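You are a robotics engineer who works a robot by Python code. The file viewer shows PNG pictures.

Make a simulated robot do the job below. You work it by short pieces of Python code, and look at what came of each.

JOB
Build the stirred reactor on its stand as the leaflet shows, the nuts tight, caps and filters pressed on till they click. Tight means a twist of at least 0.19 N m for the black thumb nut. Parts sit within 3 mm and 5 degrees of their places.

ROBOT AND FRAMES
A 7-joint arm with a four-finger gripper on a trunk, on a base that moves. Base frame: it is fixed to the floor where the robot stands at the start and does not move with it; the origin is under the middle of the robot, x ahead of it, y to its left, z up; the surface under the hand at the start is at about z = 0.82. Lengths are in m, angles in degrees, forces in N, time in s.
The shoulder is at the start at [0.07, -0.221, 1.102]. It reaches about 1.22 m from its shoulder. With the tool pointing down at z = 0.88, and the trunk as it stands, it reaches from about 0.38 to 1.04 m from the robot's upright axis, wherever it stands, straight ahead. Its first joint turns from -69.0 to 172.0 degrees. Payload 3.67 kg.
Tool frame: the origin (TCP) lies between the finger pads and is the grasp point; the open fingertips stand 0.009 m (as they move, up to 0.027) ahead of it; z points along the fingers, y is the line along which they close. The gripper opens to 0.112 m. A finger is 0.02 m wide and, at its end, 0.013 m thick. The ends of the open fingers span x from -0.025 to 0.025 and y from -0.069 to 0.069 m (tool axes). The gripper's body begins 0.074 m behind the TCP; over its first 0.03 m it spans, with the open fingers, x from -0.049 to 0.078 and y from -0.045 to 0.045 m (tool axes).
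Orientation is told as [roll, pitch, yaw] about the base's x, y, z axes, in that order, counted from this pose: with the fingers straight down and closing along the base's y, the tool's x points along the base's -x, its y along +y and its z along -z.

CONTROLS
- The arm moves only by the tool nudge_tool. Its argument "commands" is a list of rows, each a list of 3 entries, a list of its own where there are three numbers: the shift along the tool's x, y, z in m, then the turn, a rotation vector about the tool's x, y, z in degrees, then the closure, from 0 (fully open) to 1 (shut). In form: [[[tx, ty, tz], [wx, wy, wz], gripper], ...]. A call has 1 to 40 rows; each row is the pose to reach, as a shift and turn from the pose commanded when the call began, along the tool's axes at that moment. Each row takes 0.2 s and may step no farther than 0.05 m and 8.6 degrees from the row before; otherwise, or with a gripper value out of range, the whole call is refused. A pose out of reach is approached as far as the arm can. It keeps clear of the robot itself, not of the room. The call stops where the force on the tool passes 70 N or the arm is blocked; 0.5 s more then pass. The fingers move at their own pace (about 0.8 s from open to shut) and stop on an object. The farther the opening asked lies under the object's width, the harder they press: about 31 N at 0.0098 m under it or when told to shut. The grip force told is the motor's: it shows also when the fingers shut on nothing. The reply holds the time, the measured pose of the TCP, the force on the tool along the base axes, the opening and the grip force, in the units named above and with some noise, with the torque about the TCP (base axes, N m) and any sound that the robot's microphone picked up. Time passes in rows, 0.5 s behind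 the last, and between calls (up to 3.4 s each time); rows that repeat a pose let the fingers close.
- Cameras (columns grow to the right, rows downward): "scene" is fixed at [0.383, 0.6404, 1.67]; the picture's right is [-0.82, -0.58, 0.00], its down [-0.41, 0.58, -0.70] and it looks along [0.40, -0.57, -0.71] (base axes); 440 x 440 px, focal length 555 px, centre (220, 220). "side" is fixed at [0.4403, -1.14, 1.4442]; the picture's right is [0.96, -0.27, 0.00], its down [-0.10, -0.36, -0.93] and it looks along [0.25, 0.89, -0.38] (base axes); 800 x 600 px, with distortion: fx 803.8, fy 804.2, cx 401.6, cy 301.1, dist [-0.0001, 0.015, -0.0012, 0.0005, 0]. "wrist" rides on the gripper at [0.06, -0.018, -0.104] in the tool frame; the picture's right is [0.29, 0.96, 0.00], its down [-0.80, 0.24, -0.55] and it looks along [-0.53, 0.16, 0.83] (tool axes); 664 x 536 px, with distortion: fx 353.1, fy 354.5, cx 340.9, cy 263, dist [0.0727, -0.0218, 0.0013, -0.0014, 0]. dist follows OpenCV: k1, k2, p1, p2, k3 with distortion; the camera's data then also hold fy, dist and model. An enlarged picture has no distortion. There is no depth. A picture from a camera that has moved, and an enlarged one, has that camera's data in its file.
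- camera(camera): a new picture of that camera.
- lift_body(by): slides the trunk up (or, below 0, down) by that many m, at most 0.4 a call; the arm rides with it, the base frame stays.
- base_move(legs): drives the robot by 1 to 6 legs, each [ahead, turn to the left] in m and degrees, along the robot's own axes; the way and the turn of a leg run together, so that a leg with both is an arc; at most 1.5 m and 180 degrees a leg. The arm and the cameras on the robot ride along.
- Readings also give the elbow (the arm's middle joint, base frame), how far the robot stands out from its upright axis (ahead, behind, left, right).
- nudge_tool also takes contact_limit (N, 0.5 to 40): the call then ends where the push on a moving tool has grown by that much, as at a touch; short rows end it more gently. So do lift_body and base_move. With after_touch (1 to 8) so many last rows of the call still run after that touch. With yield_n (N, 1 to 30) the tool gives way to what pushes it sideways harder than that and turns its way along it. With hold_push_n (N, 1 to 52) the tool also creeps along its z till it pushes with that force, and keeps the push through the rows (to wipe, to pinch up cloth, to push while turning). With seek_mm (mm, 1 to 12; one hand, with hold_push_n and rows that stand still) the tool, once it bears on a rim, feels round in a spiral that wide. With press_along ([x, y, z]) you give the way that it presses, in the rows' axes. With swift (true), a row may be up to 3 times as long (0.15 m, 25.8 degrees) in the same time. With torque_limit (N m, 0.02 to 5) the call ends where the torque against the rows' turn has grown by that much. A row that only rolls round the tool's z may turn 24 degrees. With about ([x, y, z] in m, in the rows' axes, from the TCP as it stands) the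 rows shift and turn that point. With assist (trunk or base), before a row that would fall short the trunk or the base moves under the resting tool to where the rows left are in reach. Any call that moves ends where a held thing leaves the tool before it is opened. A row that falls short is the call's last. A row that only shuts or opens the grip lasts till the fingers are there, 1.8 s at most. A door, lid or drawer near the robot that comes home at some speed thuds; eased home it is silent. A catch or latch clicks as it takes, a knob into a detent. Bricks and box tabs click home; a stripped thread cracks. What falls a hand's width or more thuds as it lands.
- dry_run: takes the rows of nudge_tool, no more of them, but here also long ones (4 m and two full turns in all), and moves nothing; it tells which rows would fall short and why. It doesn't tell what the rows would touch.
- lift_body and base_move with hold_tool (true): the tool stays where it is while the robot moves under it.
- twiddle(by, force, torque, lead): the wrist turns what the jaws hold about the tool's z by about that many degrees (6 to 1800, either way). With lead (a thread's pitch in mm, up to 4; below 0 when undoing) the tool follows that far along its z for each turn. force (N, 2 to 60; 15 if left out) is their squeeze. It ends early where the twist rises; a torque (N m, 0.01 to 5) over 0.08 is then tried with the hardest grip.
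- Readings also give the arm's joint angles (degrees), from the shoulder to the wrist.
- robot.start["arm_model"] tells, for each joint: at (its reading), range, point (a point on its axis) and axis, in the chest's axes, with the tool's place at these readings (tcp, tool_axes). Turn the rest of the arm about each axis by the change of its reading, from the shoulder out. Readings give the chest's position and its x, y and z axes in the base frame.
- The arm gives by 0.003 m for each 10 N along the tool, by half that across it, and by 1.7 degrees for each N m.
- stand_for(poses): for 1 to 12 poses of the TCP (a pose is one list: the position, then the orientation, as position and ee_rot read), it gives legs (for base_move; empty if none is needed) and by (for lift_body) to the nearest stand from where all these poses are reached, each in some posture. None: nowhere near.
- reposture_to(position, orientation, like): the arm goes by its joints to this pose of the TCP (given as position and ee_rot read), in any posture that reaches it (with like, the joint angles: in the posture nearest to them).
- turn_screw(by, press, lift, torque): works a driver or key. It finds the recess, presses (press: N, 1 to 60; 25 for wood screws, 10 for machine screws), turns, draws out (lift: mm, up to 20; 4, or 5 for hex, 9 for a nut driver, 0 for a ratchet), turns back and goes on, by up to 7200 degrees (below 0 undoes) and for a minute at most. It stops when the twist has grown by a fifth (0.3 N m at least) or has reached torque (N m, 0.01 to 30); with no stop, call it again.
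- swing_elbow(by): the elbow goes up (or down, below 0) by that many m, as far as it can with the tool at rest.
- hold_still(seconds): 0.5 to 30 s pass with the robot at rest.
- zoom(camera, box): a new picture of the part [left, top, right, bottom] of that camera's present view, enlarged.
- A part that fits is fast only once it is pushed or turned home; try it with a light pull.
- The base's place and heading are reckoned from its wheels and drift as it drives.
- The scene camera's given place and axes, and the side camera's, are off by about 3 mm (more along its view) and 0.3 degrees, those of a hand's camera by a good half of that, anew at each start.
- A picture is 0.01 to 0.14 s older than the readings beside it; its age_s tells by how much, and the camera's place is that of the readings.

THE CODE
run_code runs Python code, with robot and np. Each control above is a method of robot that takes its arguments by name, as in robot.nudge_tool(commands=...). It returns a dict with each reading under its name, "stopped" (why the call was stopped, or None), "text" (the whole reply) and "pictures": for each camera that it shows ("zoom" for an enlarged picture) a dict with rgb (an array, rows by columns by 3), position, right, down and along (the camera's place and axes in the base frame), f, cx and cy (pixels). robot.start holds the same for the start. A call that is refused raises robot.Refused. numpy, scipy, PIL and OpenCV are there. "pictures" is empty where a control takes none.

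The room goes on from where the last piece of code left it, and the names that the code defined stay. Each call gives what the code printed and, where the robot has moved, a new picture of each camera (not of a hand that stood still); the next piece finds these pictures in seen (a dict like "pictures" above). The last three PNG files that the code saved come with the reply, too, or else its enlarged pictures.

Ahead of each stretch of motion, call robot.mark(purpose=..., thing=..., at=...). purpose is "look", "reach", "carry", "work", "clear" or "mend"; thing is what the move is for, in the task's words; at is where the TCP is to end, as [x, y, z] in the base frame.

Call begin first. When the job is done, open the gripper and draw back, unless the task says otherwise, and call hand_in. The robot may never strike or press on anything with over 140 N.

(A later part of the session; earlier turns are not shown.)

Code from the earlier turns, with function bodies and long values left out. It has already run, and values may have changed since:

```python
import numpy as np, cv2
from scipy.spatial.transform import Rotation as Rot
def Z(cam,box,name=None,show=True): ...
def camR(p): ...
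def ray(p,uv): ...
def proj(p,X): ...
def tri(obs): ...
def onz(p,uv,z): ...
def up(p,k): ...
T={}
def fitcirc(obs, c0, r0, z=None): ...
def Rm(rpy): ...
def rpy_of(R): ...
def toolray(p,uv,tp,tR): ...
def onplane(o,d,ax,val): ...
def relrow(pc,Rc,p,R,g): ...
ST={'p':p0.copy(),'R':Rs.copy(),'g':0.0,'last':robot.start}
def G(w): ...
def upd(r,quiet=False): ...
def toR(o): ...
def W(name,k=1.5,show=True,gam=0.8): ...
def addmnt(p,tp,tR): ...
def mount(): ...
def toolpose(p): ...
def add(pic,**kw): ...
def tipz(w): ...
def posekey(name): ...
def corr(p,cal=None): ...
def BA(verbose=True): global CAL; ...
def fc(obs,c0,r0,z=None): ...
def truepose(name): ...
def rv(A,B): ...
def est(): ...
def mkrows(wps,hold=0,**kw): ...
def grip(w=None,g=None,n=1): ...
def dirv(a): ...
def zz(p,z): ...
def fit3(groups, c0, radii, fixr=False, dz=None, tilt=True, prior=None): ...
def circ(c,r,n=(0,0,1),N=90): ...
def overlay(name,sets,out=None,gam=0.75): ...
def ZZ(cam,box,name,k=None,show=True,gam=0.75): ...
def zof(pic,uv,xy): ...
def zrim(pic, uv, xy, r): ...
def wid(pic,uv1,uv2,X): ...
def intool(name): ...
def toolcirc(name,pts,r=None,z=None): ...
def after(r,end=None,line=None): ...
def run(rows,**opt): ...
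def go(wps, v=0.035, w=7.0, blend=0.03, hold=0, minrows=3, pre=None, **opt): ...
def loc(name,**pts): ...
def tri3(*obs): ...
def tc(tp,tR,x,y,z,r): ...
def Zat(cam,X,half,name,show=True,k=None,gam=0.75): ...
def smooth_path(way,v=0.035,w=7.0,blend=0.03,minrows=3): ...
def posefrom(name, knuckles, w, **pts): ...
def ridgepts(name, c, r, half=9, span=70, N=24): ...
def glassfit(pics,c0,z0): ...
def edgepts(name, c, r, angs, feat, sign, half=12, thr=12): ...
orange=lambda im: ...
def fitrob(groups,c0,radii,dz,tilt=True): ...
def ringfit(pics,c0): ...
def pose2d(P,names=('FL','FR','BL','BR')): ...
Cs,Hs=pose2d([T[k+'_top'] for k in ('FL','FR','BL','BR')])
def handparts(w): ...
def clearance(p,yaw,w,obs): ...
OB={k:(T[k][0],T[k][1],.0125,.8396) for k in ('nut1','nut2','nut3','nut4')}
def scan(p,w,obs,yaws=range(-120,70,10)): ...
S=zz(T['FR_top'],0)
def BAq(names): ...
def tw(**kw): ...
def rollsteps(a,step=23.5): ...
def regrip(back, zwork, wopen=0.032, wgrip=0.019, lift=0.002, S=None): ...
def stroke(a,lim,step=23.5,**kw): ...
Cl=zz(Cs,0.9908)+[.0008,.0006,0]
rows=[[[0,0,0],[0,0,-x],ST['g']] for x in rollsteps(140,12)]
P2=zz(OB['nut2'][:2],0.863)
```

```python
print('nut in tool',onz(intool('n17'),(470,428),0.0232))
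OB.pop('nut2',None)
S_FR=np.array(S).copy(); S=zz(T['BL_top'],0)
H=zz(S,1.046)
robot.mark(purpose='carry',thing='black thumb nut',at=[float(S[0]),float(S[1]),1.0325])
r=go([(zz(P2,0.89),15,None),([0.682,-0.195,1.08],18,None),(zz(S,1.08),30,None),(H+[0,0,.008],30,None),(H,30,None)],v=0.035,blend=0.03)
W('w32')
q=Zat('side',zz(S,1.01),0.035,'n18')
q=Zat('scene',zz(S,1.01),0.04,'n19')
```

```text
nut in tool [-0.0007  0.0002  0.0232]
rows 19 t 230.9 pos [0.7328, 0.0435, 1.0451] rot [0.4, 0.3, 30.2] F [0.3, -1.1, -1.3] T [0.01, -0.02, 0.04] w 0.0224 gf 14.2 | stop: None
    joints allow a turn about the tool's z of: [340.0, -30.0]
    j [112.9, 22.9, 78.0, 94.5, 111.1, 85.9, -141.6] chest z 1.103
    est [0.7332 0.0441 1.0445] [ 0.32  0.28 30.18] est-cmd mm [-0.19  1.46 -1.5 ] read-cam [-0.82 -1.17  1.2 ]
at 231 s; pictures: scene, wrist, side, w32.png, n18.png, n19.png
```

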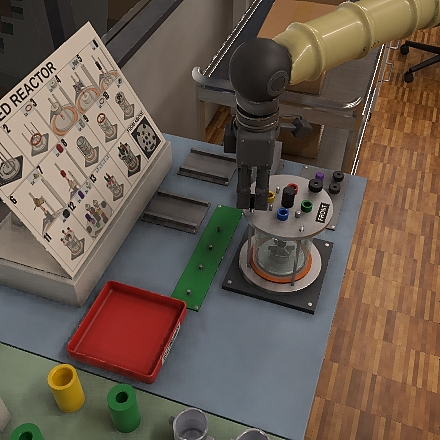

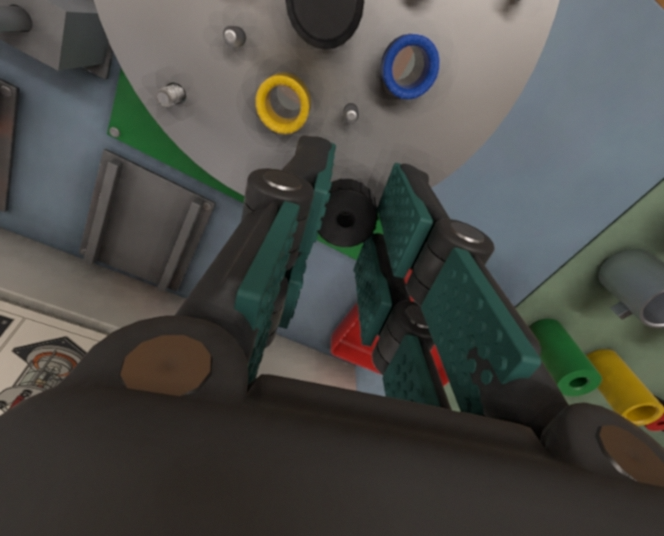

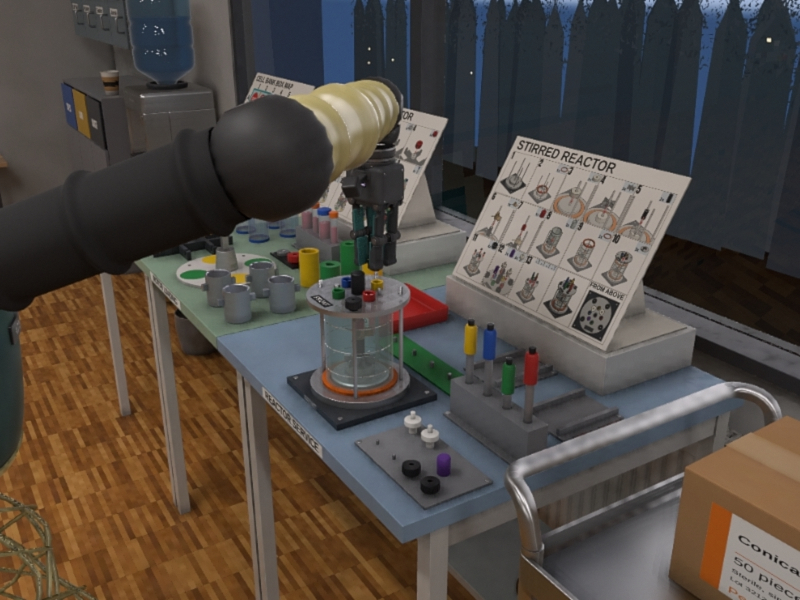

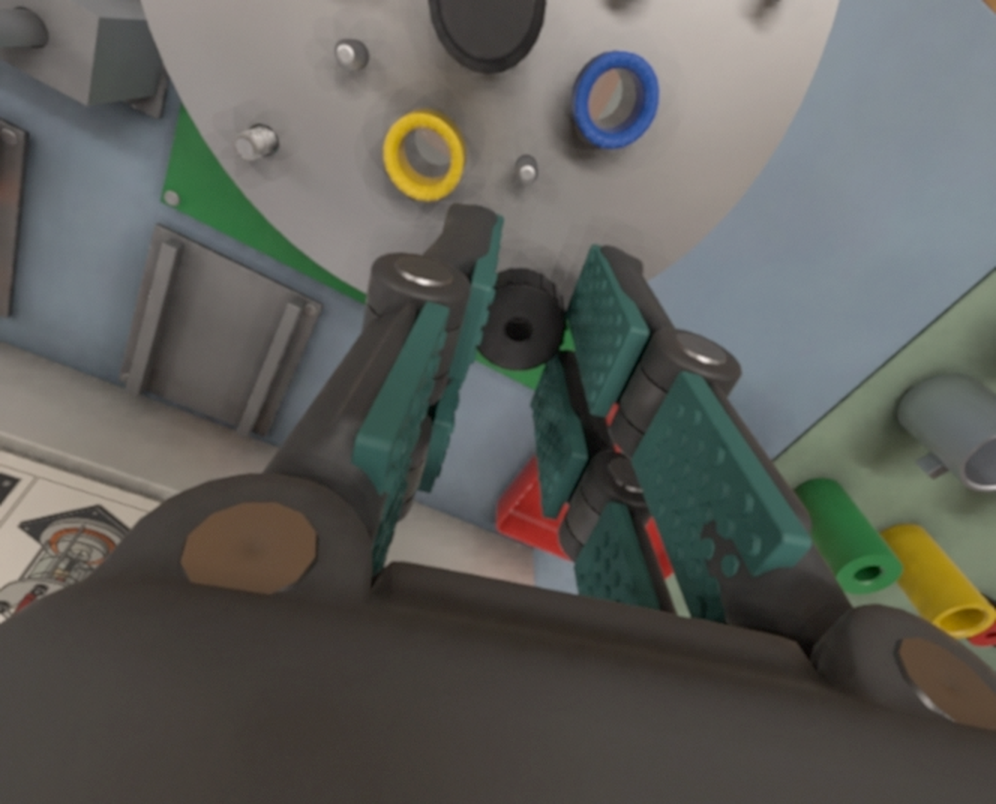

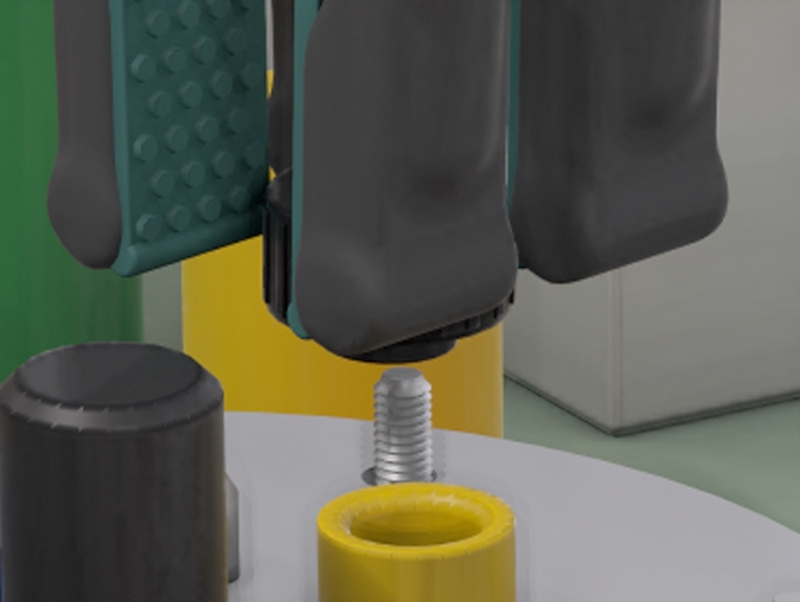

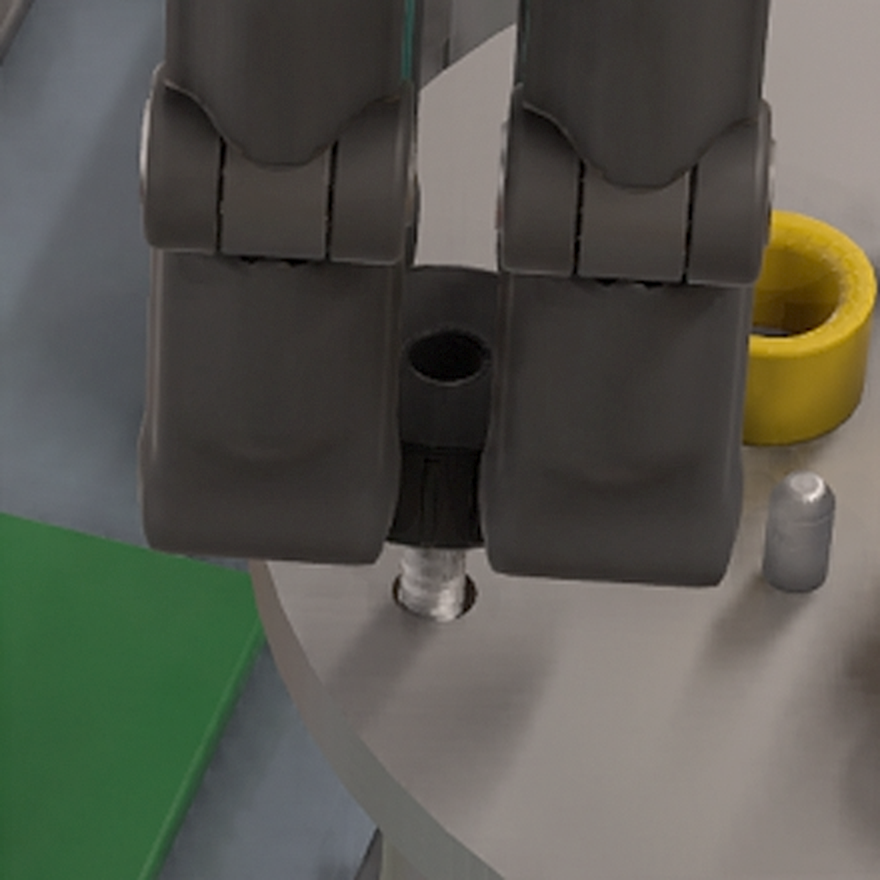

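```python
def lat(pic,uv,X):
    # horizontal offset of the ray from the upright line through X, square to the view: returns unit vector and amount
    o,d=ray(corr(pic),uv); n=np.array([d[1],-d[0],0]); n/=np.linalg.norm(n); return n[:2],float((o-np.array(X))@n)
def off2(X,*obs):
    A,b=zip(*[lat(p,uv,X) for p,uv in obs]); e=np.linalg.lstsq(np.array(A),np.array(b),rcond=None)[0]; print('lateral mm',np.round(np.array(b)*1000,2),'xy mm',np.round(e*1000,2)); return e
B=T['BL_top']
off2(B,('n18',(403,375)),('n19',(433,590)))
off2(B,('n18',(390,290)),('n19',(448,356)))
print('foot z',zrim('n18',(390,362),B,0.007))
for z in (1.0213,1.0218,1.0223): print(z,(onz(corr('n19'),(448,356),z)-B)*1000)
print('pred',(ST['ep']+ST['eR']@np.array([-.0007,.0002,.0232])-B)*1000)
```

```text
lateral mm [0.   0.28] xy mm [-0.09 -0.38]
lateral mm [-1.21  0.26] xy mm [-0.97  1.13]
foot z 1.006340496759854
1.0213 [-0.552   0.4204 18.6471]
1.0218 [-0.8223  0.8803 19.1471]
1.0223 [-1.0926  1.3402 19.6471]
pred [ 0.149   2.0375 18.6477]
at 231 s; pictures: none, as the robot has not moved
```

```python
Sc=S+[.0007,-.0009,0]
robot.mark(purpose='carry',thing='black thumb nut',at=[float(Sc[0]),float(Sc[1]),1.032])
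rows=[relrow(ST['cp'],ST['cR'],zz(Sc,z),ST['cR'],ST['g']) for z in (1.0455,1.043,1.040,1.037,1.0345,1.0328,1.0318)]
r=run(rows,contact_limit=4)
q=Zat('side',zz(S,1.01),0.035,'n20')
q=Zat('scene',zz(S,1.01),0.04,'n21')
```

```text
rows 7 t 232.9 pos [0.7323, 0.042, 1.0313] rot [0.4, 0.3, 30.1] F [-0.8, 1.6, 0.7] T [0.07, 0.02, -0.03] w 0.0224 gf 15.0 | stop: stopped in row 7: the force on the tool changed by as much as was asked; the commanded pose now lies on the row's line, as far along as the tool got
    joints allow a turn about the tool's z of: [340.0, -30.0] / stopped in row 7: the force on the tool changed by as much as was asked; the commanded pose now lies on the row's line, as far along as the tool got
    j [112.2, 23.1, 77.5, 94.9, 110.5, 85.0, -141.4] chest z 1.103
    est [0.7327 0.0423 1.0313] [ 0.26  0.18 30.23] est-cmd mm [-1.41  0.61 -0.45] read-cam [-0.78 -0.67 -0.1 ]
at 233 s; pictures: scene, wrist, side, n20.png, n21.png
```

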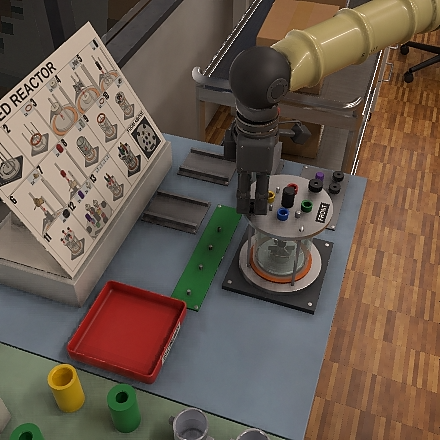

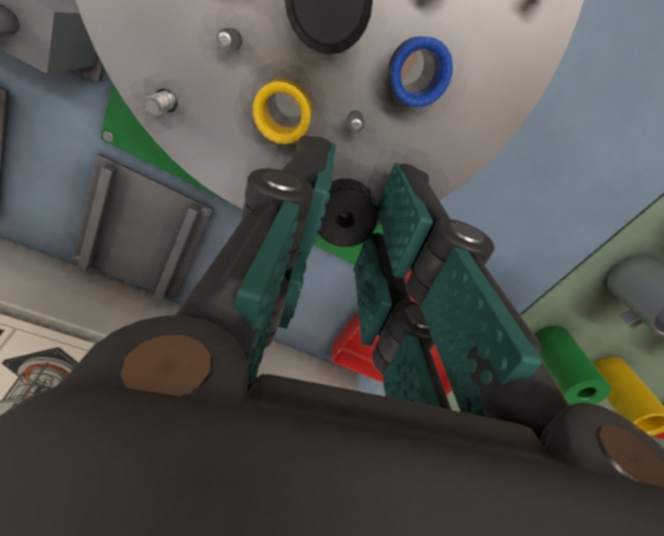

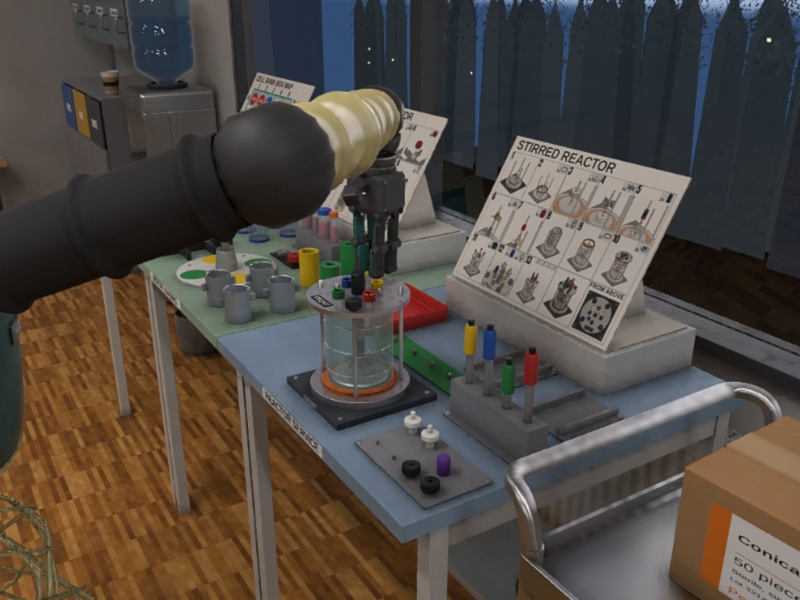

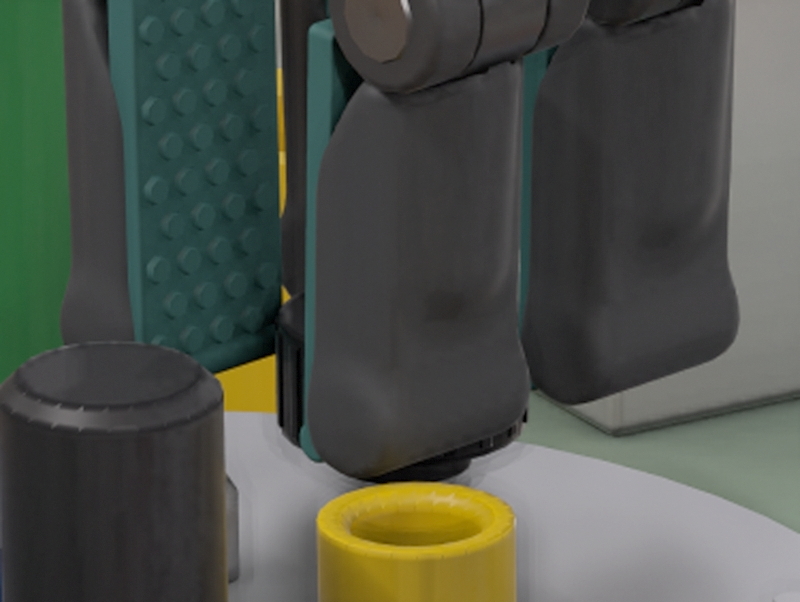

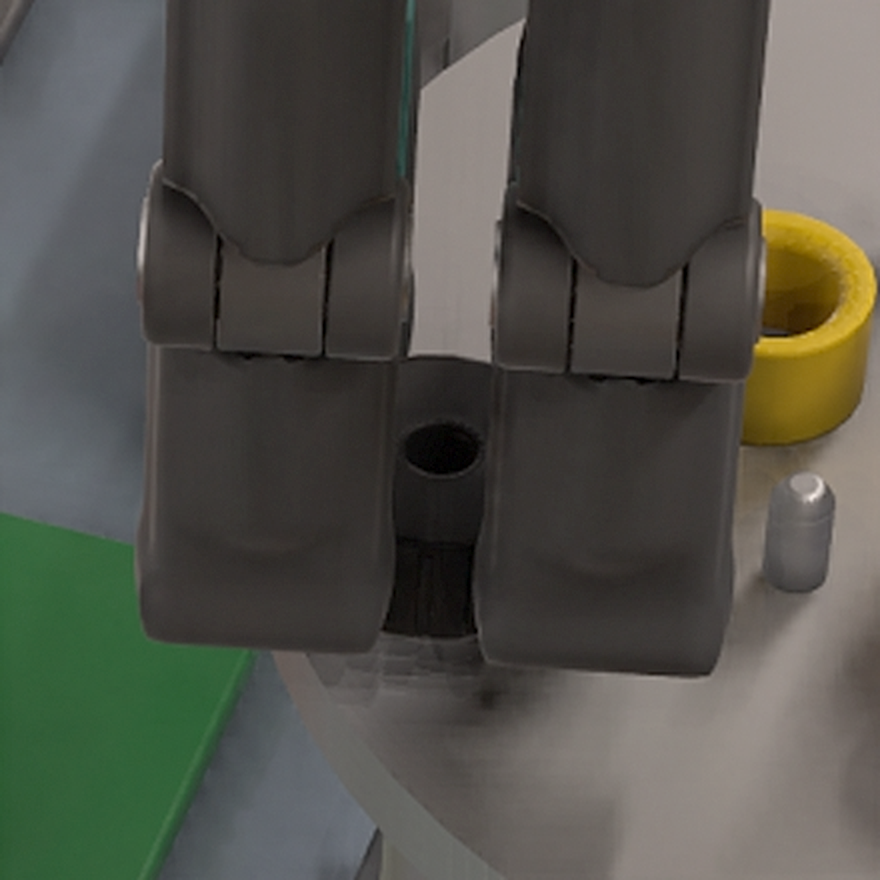

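```python
print('top z',zof('n21',(443,449),B))
def stroke2(a,lim,xyz=None,step=23.5,**kw):
    # like stroke, but the first (small) row also shifts the hand on to the stud's axis
    R0_=ST['cR'].copy(); p0_=ST['cp'].copy() if xyz is None else np.array(xyz,float); sh=[float(x) for x in R0_.T@(p0_-ST['cp'])]; j0=ST['last']['joint angles'][6]
    an=[min(8,step)]; n=int(np.ceil((a-an[0])/step+.5)); w=np.ones(n); w[-1]=.5; an+=list(an[0]+np.cumsum(w)/w.sum()*(a-an[0]))
    r=run([[sh,[0,0,float(x)],ST['g']] for x in an],torque_limit=lim,**kw)
    if r['stopped']:
        ST['cp']=p0_; y=Rot.from_matrix(R0_.T@ST['eR']).as_rotvec(degrees=True)[2]; ST['cR']=R0_@Rot.from_rotvec([0,0,y],degrees=True).as_matrix()
    print('    joint 7 moved',round(r['joint angles'][6]-j0,1)); return r
robot.mark(purpose='work',thing='black thumb nut',at=[float(S[0]),float(S[1]),1.0318])
r=stroke2(310,0.13,zz(S,1.0318))
q=Zat('side',zz(S,1.01),0.035,'n22')
q=Zat('scene',zz(S,1.01),0.04,'n23')
```

```text
top z 1.009263465243687
rows 15 t 236.4 pos [0.7349, 0.0423, 1.0316] rot [0.1, 0.0, 80.0] F [2.3, 1.2, -2.0] T [0.05, 0.03, 0.08] w 0.0224 gf 14.6 | stop: None
    joints allow a turn about the tool's z of: [30.0, -340.0]
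    j [143.1, 0.9, 31.6, 95.1, 156.7, 55.0, 139.8] chest z 1.103
    est [0.7334 0.0426 1.0314] [ 0.07 -0.09 79.92] est-cmd mm [-0.01 -0.01 -0.44] read-cam [ 3.01 -0.64  0.48]
    joint 7 moved 281.2
at 236 s; pictures: scene, wrist, side, n22.png, n23.png
```

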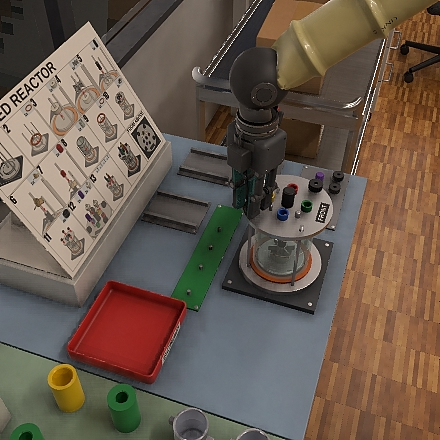

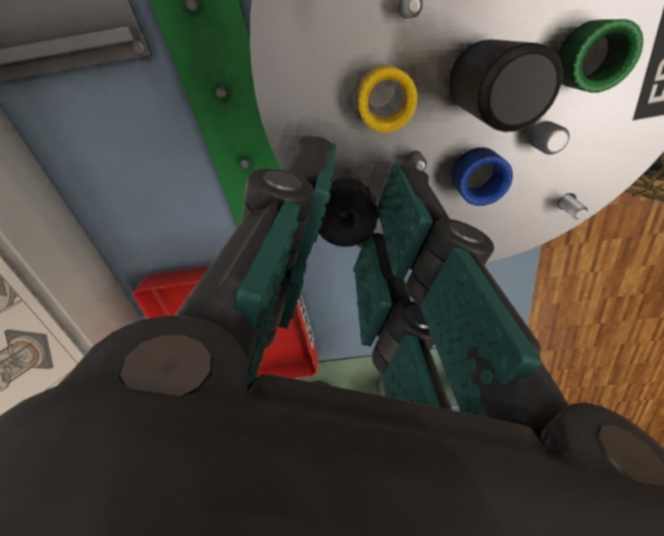

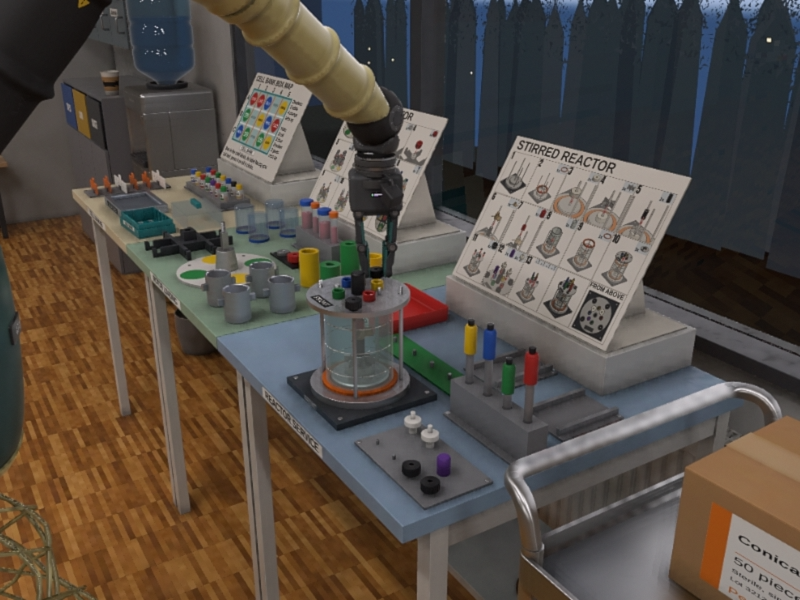

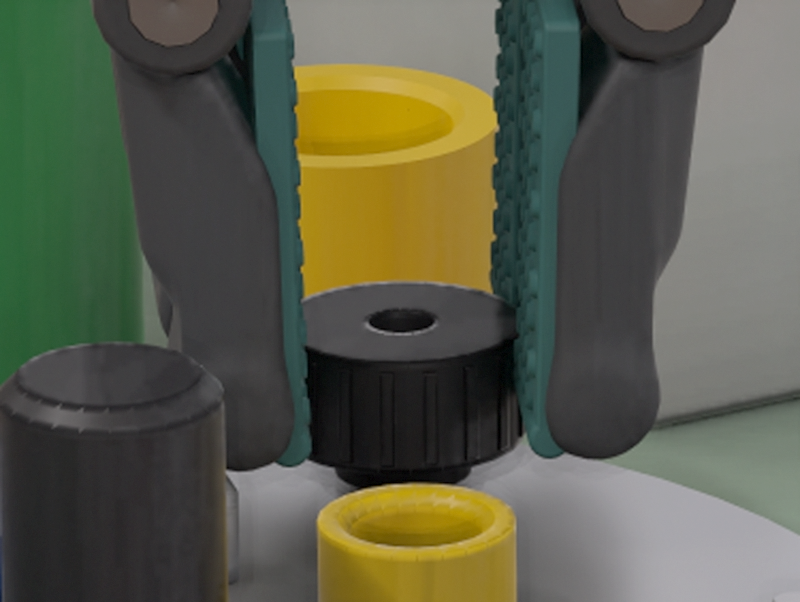

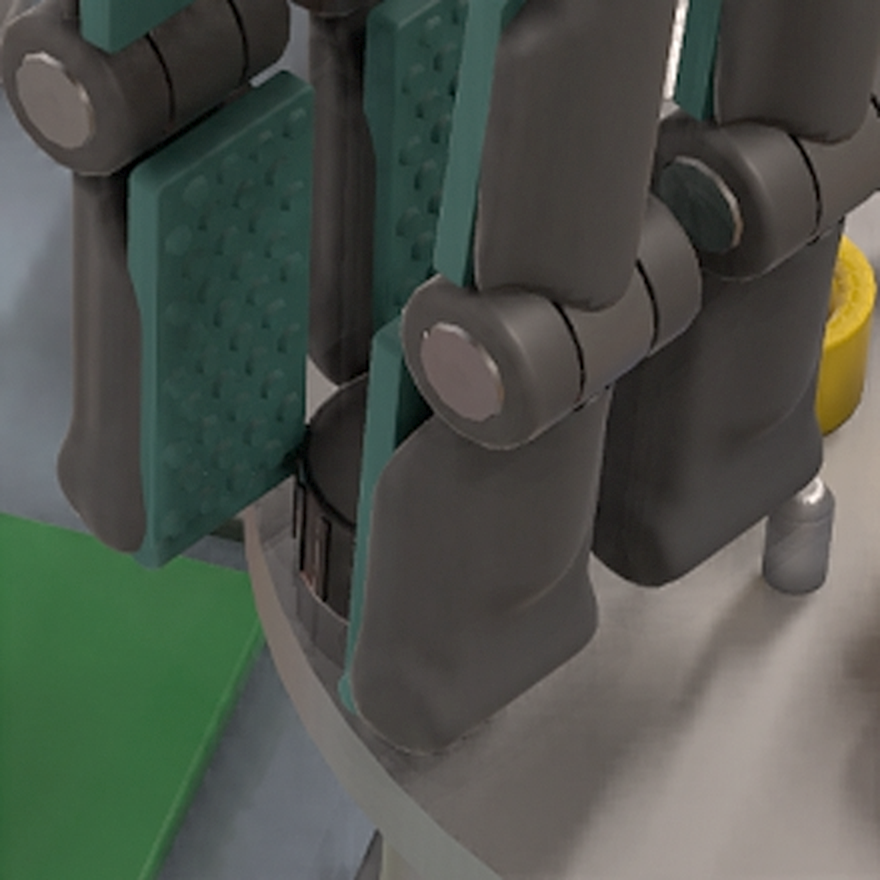

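```python
print('top z',zof('n22',(401,321),B))
print([ (j['range']) for j in robot.start['arm_model']['joints']] if 'joints' in robot.start['arm_model'] else robot.start['arm_model'])
```

```text
top z 1.008263681933093
{'at': [121.65, -3.3, 94.68, 98.84, 121.58, 87.59, -77.17], 'range': [[-66.0, 170.0], [-23.0, 147.0], [-147.0, 147.0], [2.0, 144.0], [-164.0, 164.0], [-115.0, 115.0], [-172.0, 172.0]], 'point': [[0.0698, -0.1361, 0.0001], [0.0698, -0.2214, 0.0001], [0.2024, -0.2124, 0.0819], [0.5083, -0.1551, 0.2741], [0.5046, 0.0022, 0.2868], [0.4324, 0.3202, 0.2732], [0.4324, 0.3202, 0.2182]], 'axis': [[0.0, -1.0, 0.0001], [0.5249, 0.0, -0.8511], [0.8497, 0.0575, 0.5241], [-0.5192, -0.0813, 0.8508], [-0.2211, 0.9744, -0.0418], [-0.9752, -0.2213, -0.0008], [0.0007, 0.0004, -1.0]], 'slides': [False, False, False, False, False, False, False], 'tcp': [0.4325, 0.3203, 0.0517], 'tool_axes': [[-1.0, 0.0008, -0.0007], [0.0008, 1.0, 0.0004], [0.0007, 0.0004, -1.0]]}
at 236 s; pictures: none, as the robot has not moved
```

```python
robot.mark(purpose='work',thing='black thumb nut',at=[float(S[0]),float(S[1]),1.0318])
r=regrip(305,1.032,wgrip=.018)
r=stroke(300,0.13)
if not r['stopped']:
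    r=regrip(300,1.032,wgrip=.018)
    r=stroke(300,0.13)
q=Zat('side',zz(S,1.01),0.035,'n24')
q=Zat('side',zz(Cs,0.98),0.1,'n25',show=False)
overlay('n25',[circ(Cl,0.080,N=120)],'t_o1')
```

```text
rows 18 t 241.3 pos [0.7338, 0.0418, 1.0323] rot [0.2, 0.0, 25.4] F [-0.6, 1.0, 0.7] T [0.04, 0.01, 0.03] w 0.0229 gf 12.8 | stop: None
    joints allow a turn about the tool's z of: [340.0, -40.0]
    j [109.8, 23.6, 80.6, 95.1, 108.2, 87.2, -135.7] chest z 1.1041
    est [0.7333 0.0422 1.0319] [ 0.2   0.04 25.45] est-cmd mm [-0.11 -0.41 -0.08] read-cam [ 1.01 -0.84  0.77]
rows 14 t 244.5 pos [0.7336, 0.0427, 1.03] rot [0.1, 0.1, 84.9] F [3.7, -1.3, -0.2] T [-0.02, -0.12, 0.01] w 0.0229 gf 12.6 | stop: None
    joints allow a turn about the tool's z of: [40.0, -340.0]
    j [138.9, 6.7, 39.2, 95.0, 145.6, 59.0, 142.9] chest z 1.1037
    est [0.7327 0.0429 1.0303] [ 0.21  0.16 84.99] est-cmd mm [-0.74  0.31 -1.69] read-cam [ 1.88 -0.49 -0.62]
    joint 7 moved 278.6
rows 18 t 250.1 pos [0.7331, 0.0415, 1.0316] rot [0.3, 0.3, 25.3] F [0.2, -0.2, 0.2] T [-0.03, -0.02, 0.01] w 0.0229 gf 12.9 | stop: None
    joints allow a turn about the tool's z of: [340.0, -40.0]
    j [108.8, 23.6, 81.9, 95.0, 107.5, 88.3, -135.5] chest z 1.1038
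    est [0.7327 0.0424 1.0315] [ 0.28  0.29 25.4 ] est-cmd mm [-0.71 -0.22 -0.5 ] read-cam [ 0.82 -1.82  0.2 ]
rows 14 t 253.3 pos [0.7343, 0.0421, 1.0304] rot [0.3, -0.2, 117.7] F [1.0, -1.8, -0.1] T [0.02, 0.0, 0.0] w 0.0229 gf 12.6 | stop: stopped in row 14: the torque grew by the amount asked; the commanded pose is now the measured one
    joints allow a turn about the tool's z of: [70.0, -300.0] / stopped in row 14: the torque grew by the amount asked; the commanded pose is now the measured one
    j [133.9, 11.9, 46.9, 94.9, 136.2, 63.8, 116.7] chest z 1.104
    est [0.7335 0.0428 1.03  ] [  0.28  -0.27 117.7 ] est-cmd mm [ 0.11  0.19 -2.  ] read-cam [ 1.58 -1.44  0.81]
    joint 7 moved 252.2
at 253 s; pictures: scene, wrist, side, n24.png, t_o1.png
```

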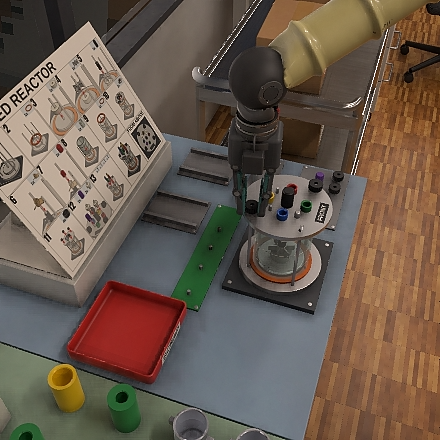

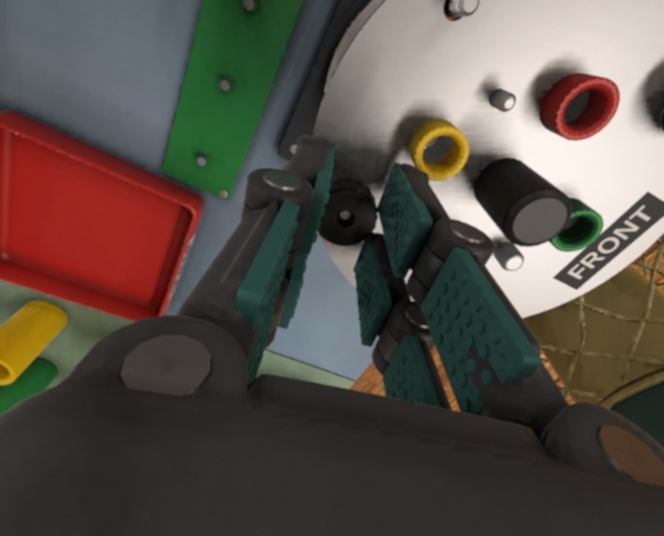

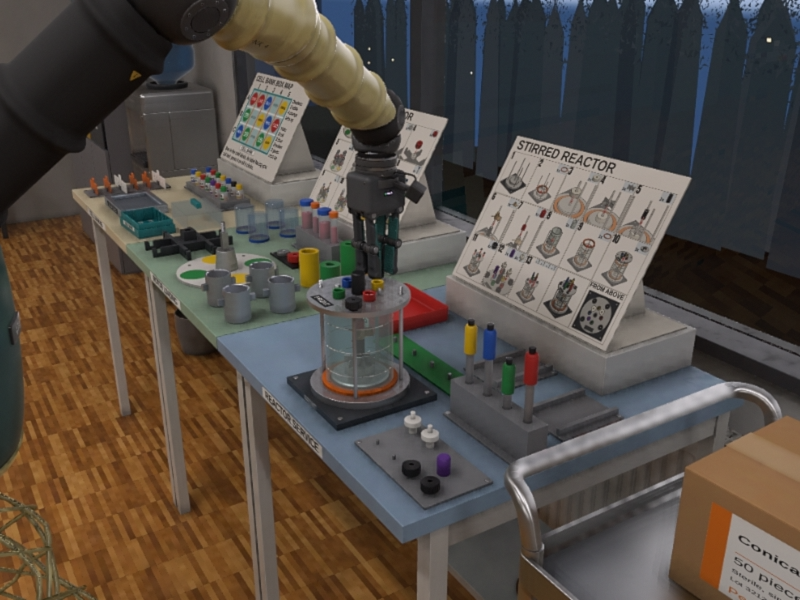

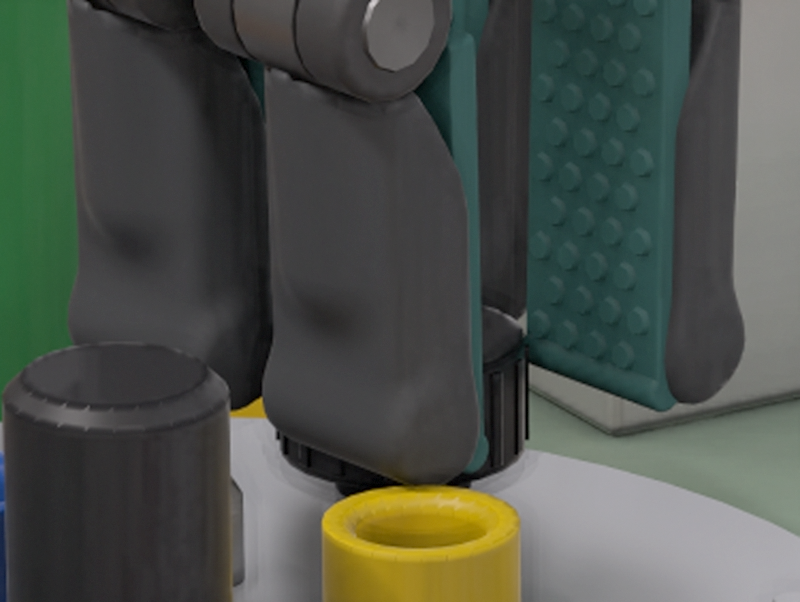

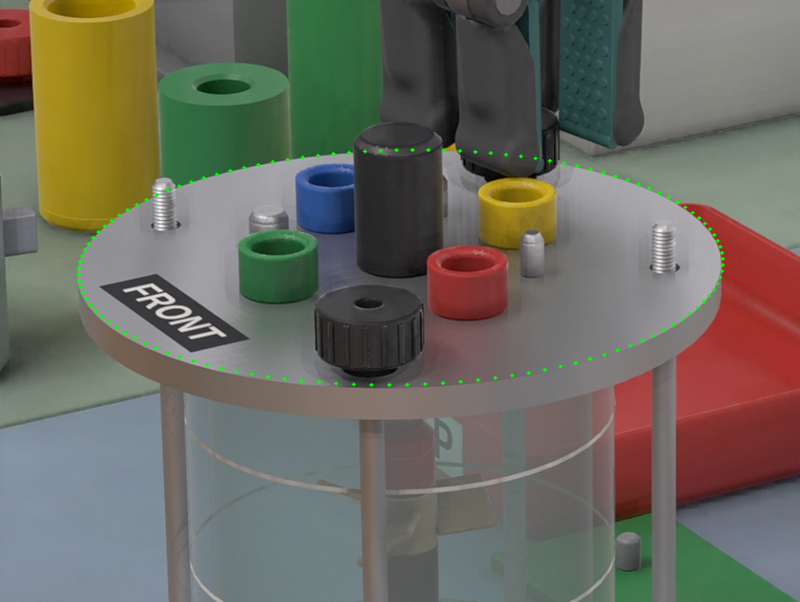

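```python
robot.mark(purpose='work',thing='black thumb nut',at=[float(S[0]),float(S[1]),1.0322])
r=regrip(268,1.0324,wgrip=.012)
r=stroke(290,0.27,step=8)
print(r['text'])
q=Zat('side',zz(Cs,0.98),0.1,'n26',show=False)
overlay('n26',[circ(Cl,0.080,N=120)],'t_o1')
q=ZZ('wrist',[280,130,480,290],'n27')
```

```text
rows 17 t 257.5 pos [0.7349, 0.0413, 1.0314] rot [0.3, 0.4, 26.2] F [-0.7, 1.5, 0.4] T [-0.02, 0.04, -0.02] w 0.0222 gf 29.8 | stop: None
    joints allow a turn about the tool's z of: [340.0, -30.0]
    j [108.4, 23.6, 82.4, 94.8, 107.3, 88.6, -136.4] chest z 1.104
    est [0.734  0.0424 1.0316] [ 0.36  0.36 26.35] est-cmd mm [ 0.59 -0.22 -0.77] read-cam [ 1.81 -2.21 -0.47]
rows 38 t 265.5 pos [0.7333, 0.0419, 1.0311] rot [-0.3, -0.3, 165.0] F [-1.4, 1.0, 0.4] T [0.05, -0.01, -0.16] w 0.0222 gf 29.2 | stop: stopped in row 30: the torque grew by the amount asked; the commanded pose is now the measured one
    joints allow a turn about the tool's z of: [120.0, -260.0] / stopped in row 30: the torque grew by the amount asked; the commanded pose is now the measured one
    j [128.2, 16.5, 55.5, 95.2, 127.3, 69.1, 75.1] chest z 1.104
    est [0.7323 0.0425 1.0312] [ -0.28  -0.3  165.11] est-cmd mm [-1.06 -0.16 -1.23] read-cam [ 1.9  -1.13 -0.15]
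    joint 7 moved 211.5
time: 265.5
position: [0.7333, 0.0419, 1.0311]
ee_rot: [-0.3, -0.3, 165.0]
contact_force: [-1.4, 1.0, 0.4]
ft_torque: [0.05, -0.01, -0.16]
width: 0.0222
grip_force: 29.2
joint angles: [128.2, 16.5, 55.5, 95.2, 127.3, 69.1, 75.1]
elbow: [0.4806, -0.3404, 1.4011]
joints allow a turn about the tool's z of: [120.0, -260.0]
trunk travel left (down, up): [-0.552, 0.288]
robot x, y, heading: [0.0024, -0.0005, -0.0]
stands out: [0.823, 0.28, 0.3, 0.431]
chest position: [0.0004, 0.0006, 1.104]
chest axes: [[1.0, 0.0, -0.0001], [0.0, 1.0, 0.0001], [0.0001, -0.0001, 1.0]]
stopped in row 30: the torque grew by the amount asked; the commanded pose is now the measured one
at 265 s; pictures: scene, wrist, side, t_o1.png, n27.png
```

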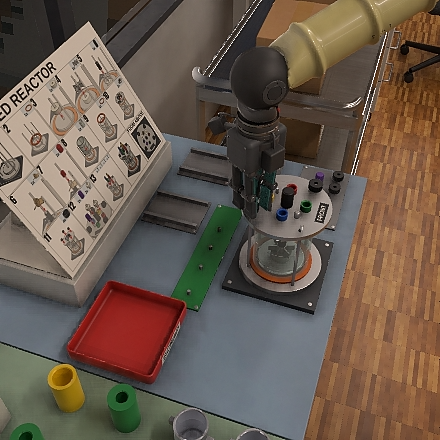

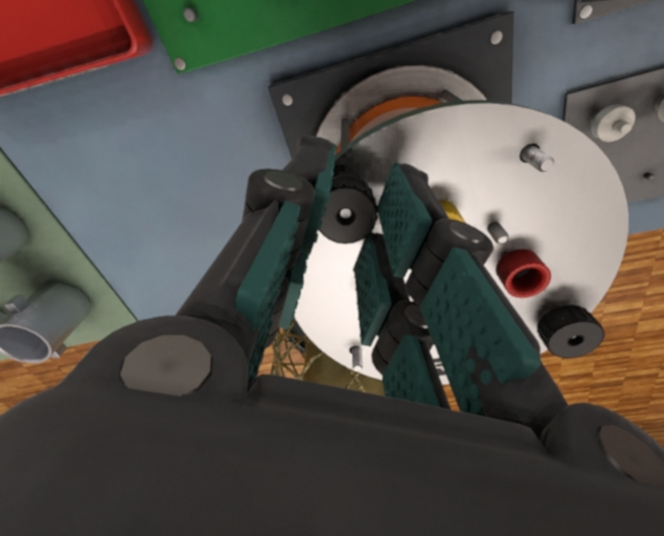

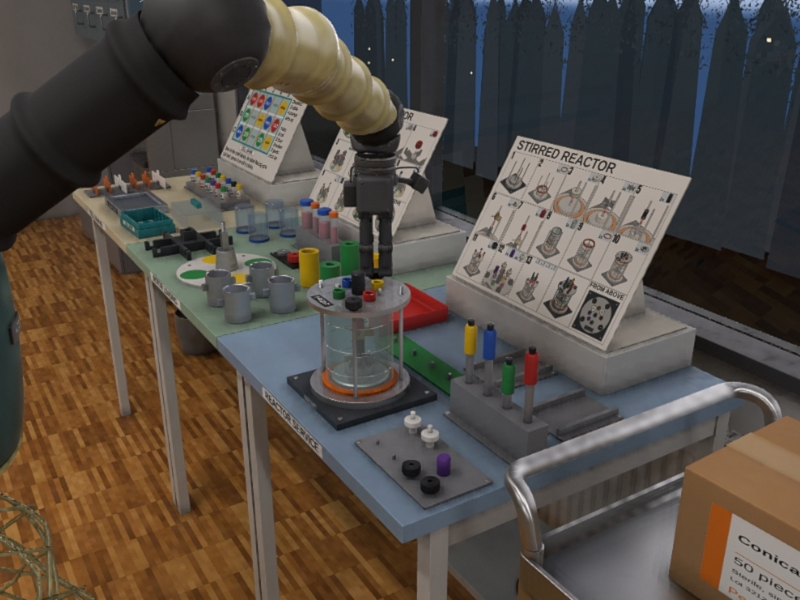

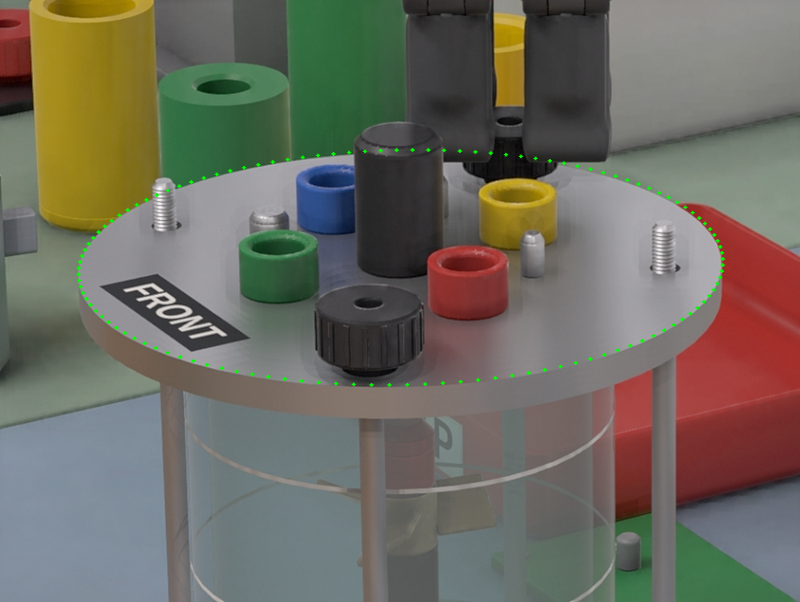

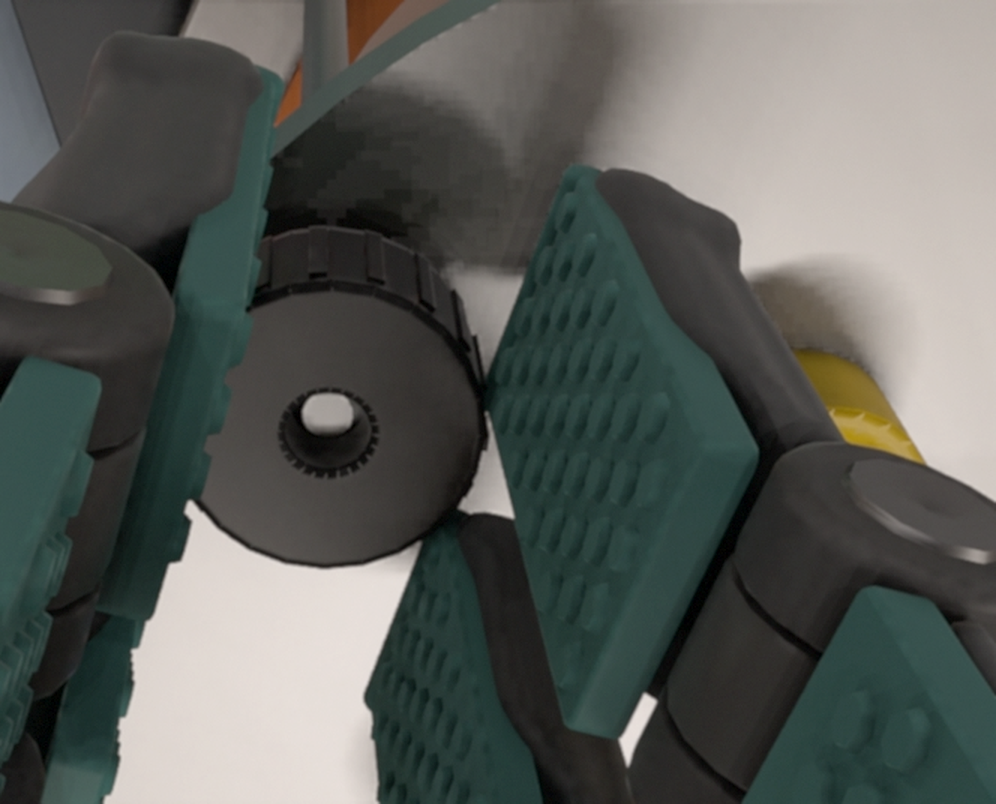

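```python
for n in ('nut3','nut4'):
    print(n); scan(zz(OB[n][:2],0.8635),0.033,{k:v for k,v in OB.items() if k!=n},yaws=range(-80,40,5))
print('BL top',zof('n26',(510,120),T['BL_top']),'FR top',zof('n26',(367,303),T['FR_top']))
```

```text
nut3
-80:2(purple) -75:0(purple) -70:-1(purple) -65:-3(purple) -60:-4(purple) -55:-3(purple) -50:-0(purple) -45:2(purple) -40:-0(nut4) -35:-2(nut4) -30:-5(nut4) -25:-6(nut4) -20:-5(nut4) -15:-3(nut4) -10:-2(nut4) -5:0(nut4) 0:1(nut4) 5:2(nut4) 10:3(nut4) 15:4(nut4) 20:3(nut4) 25:1(purple) 30:-1(purple) 35:-4(purple)
nut4
-80:-1(purple) -75:-0(purple) -70:2(purple) -65:4(purple) -60:5(purple) -55:5(nut3) -50:4(nut3) -45:2(nut3) -40:-0(nut3) -35:-2(nut3) -30:-5(nut3) -25:-6(nut3) -20:-5(nut3) -15:-3(nut3) -10:-2(nut3) -5:-1(purple) 0:-2(purple) 5:-0(purple) 10:2(purple) 15:4(nut3) 20:3(nut3) 25:2(nut3) 30:2(nut3) 35:1(nut3)
BL top 1.0064415078390216 FR top 1.0061304278392822
at 265 s; pictures: none, as the robot has not moved
```

```python
P3=zz(OB['nut3'][:2],0.8633)
robot.mark(purpose='reach',thing='black thumb nut',at=[float(x) for x in P3])
y0=rpy_of(ST['cR'])[2]
wps=[(zz(S,1.05),y0,G(.032)),([0.735,0.0,1.075],y0+35,None),([0.71,-0.21,1.07],y0+150,None),(zz(P3,0.90),14.5,None),(P3+[0,0,.012],14.5,None),(P3,14.5,None)]
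rows,_=mkrows(wps,v=0.035,w=8.2,blend=0.025); print(len(rows))
r=go(wps,v=0.035,w=8.2,blend=0.025,pre=0.032)
W('w33')
```

```text
32
rows 33 t 272.8 pos [0.7033, -0.2641, 0.8582] rot [0.3, 0.0, 14.7] F [0.1, -0.2, -1.0] T [-0.05, 0.0, 0.0] w 0.0325 gf 0.1 | stop: None
    joints allow a turn about the tool's z of: [310.0, -30.0]
    j [105.8, 53.7, 67.3, 109.8, 95.9, 77.4, -141.2] chest z 1.1023
    est [ 0.7034 -0.2633  0.858 ] [ 0.39  0.04 14.74] est-cmd mm [ 0.69  0.41 -5.35] read-cam [-0.25 -1.7   0.49]
at 273 s; pictures: scene, wrist, side, w33.png
```

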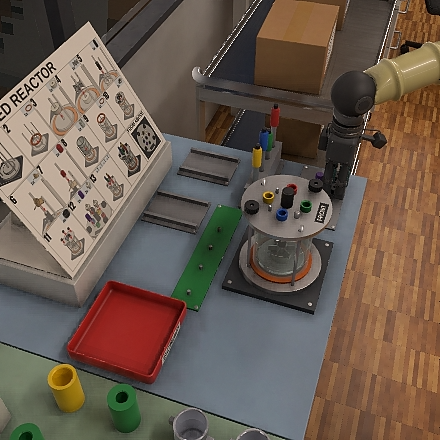

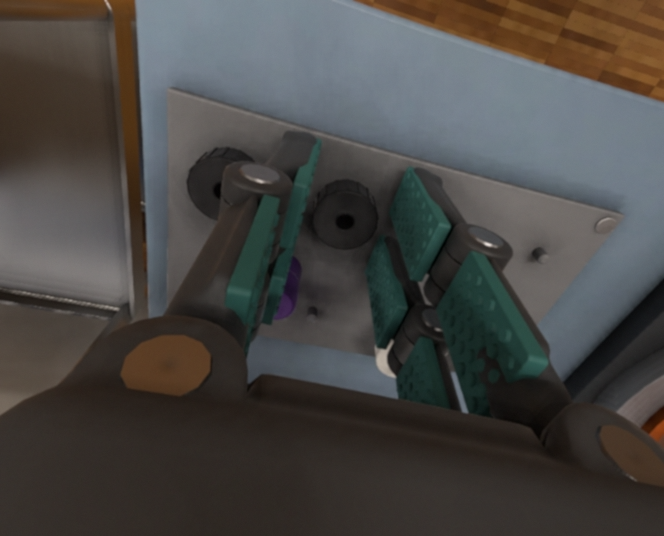

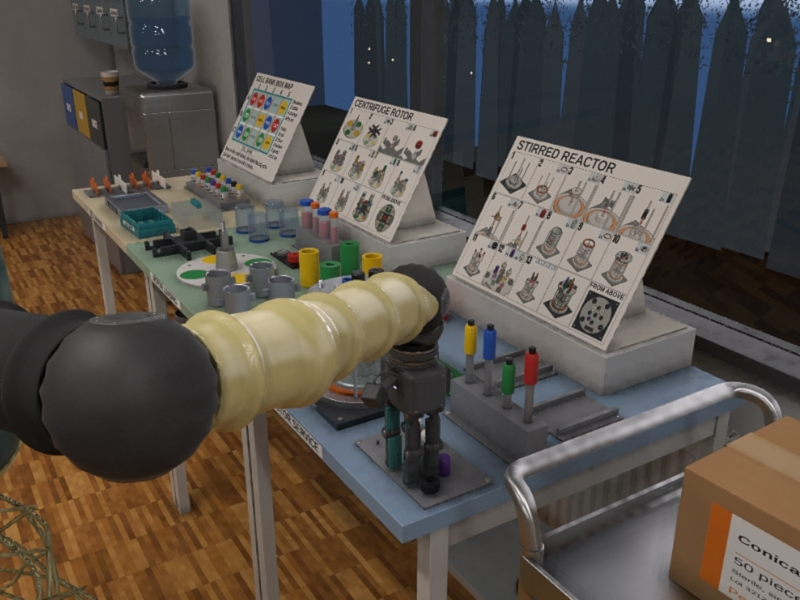

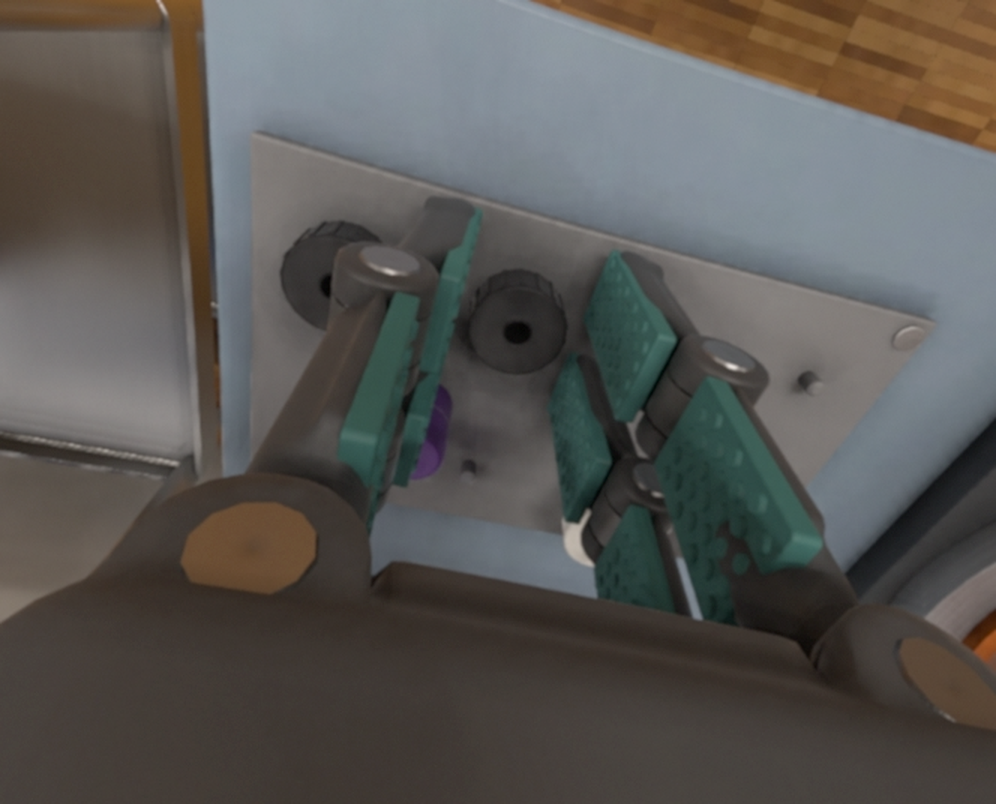

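```python
robot.mark(purpose='reach',thing='black thumb nut',at=[float(x) for x in P3])
r=run([relrow(ST['cp'],ST['cR'],P3+[0,0,dz],ST['cR'],ST['g']) for dz in (.0015,.0025)])
```

```text
rows 2 t 273.3 pos [0.7029, -0.262, 0.8604] rot [0.3, 0.0, 14.7] F [-0.4, -0.2, 0.2] T [-0.03, 0.0, -0.02] w 0.0325 gf 0.0 | stop: None
    joints allow a turn about the tool's z of: [310.0, -30.0]
    j [106.0, 53.8, 67.3, 109.9, 96.0, 77.6, -141.1] chest z 1.1023
    est [ 0.7023 -0.2619  0.8607] [ 0.53 -0.06 14.72] est-cmd mm [-0.39  1.74 -5.12] read-cam [ 1.13 -0.15 -0.57]
at 273 s; pictures: scene, wrist, side
```

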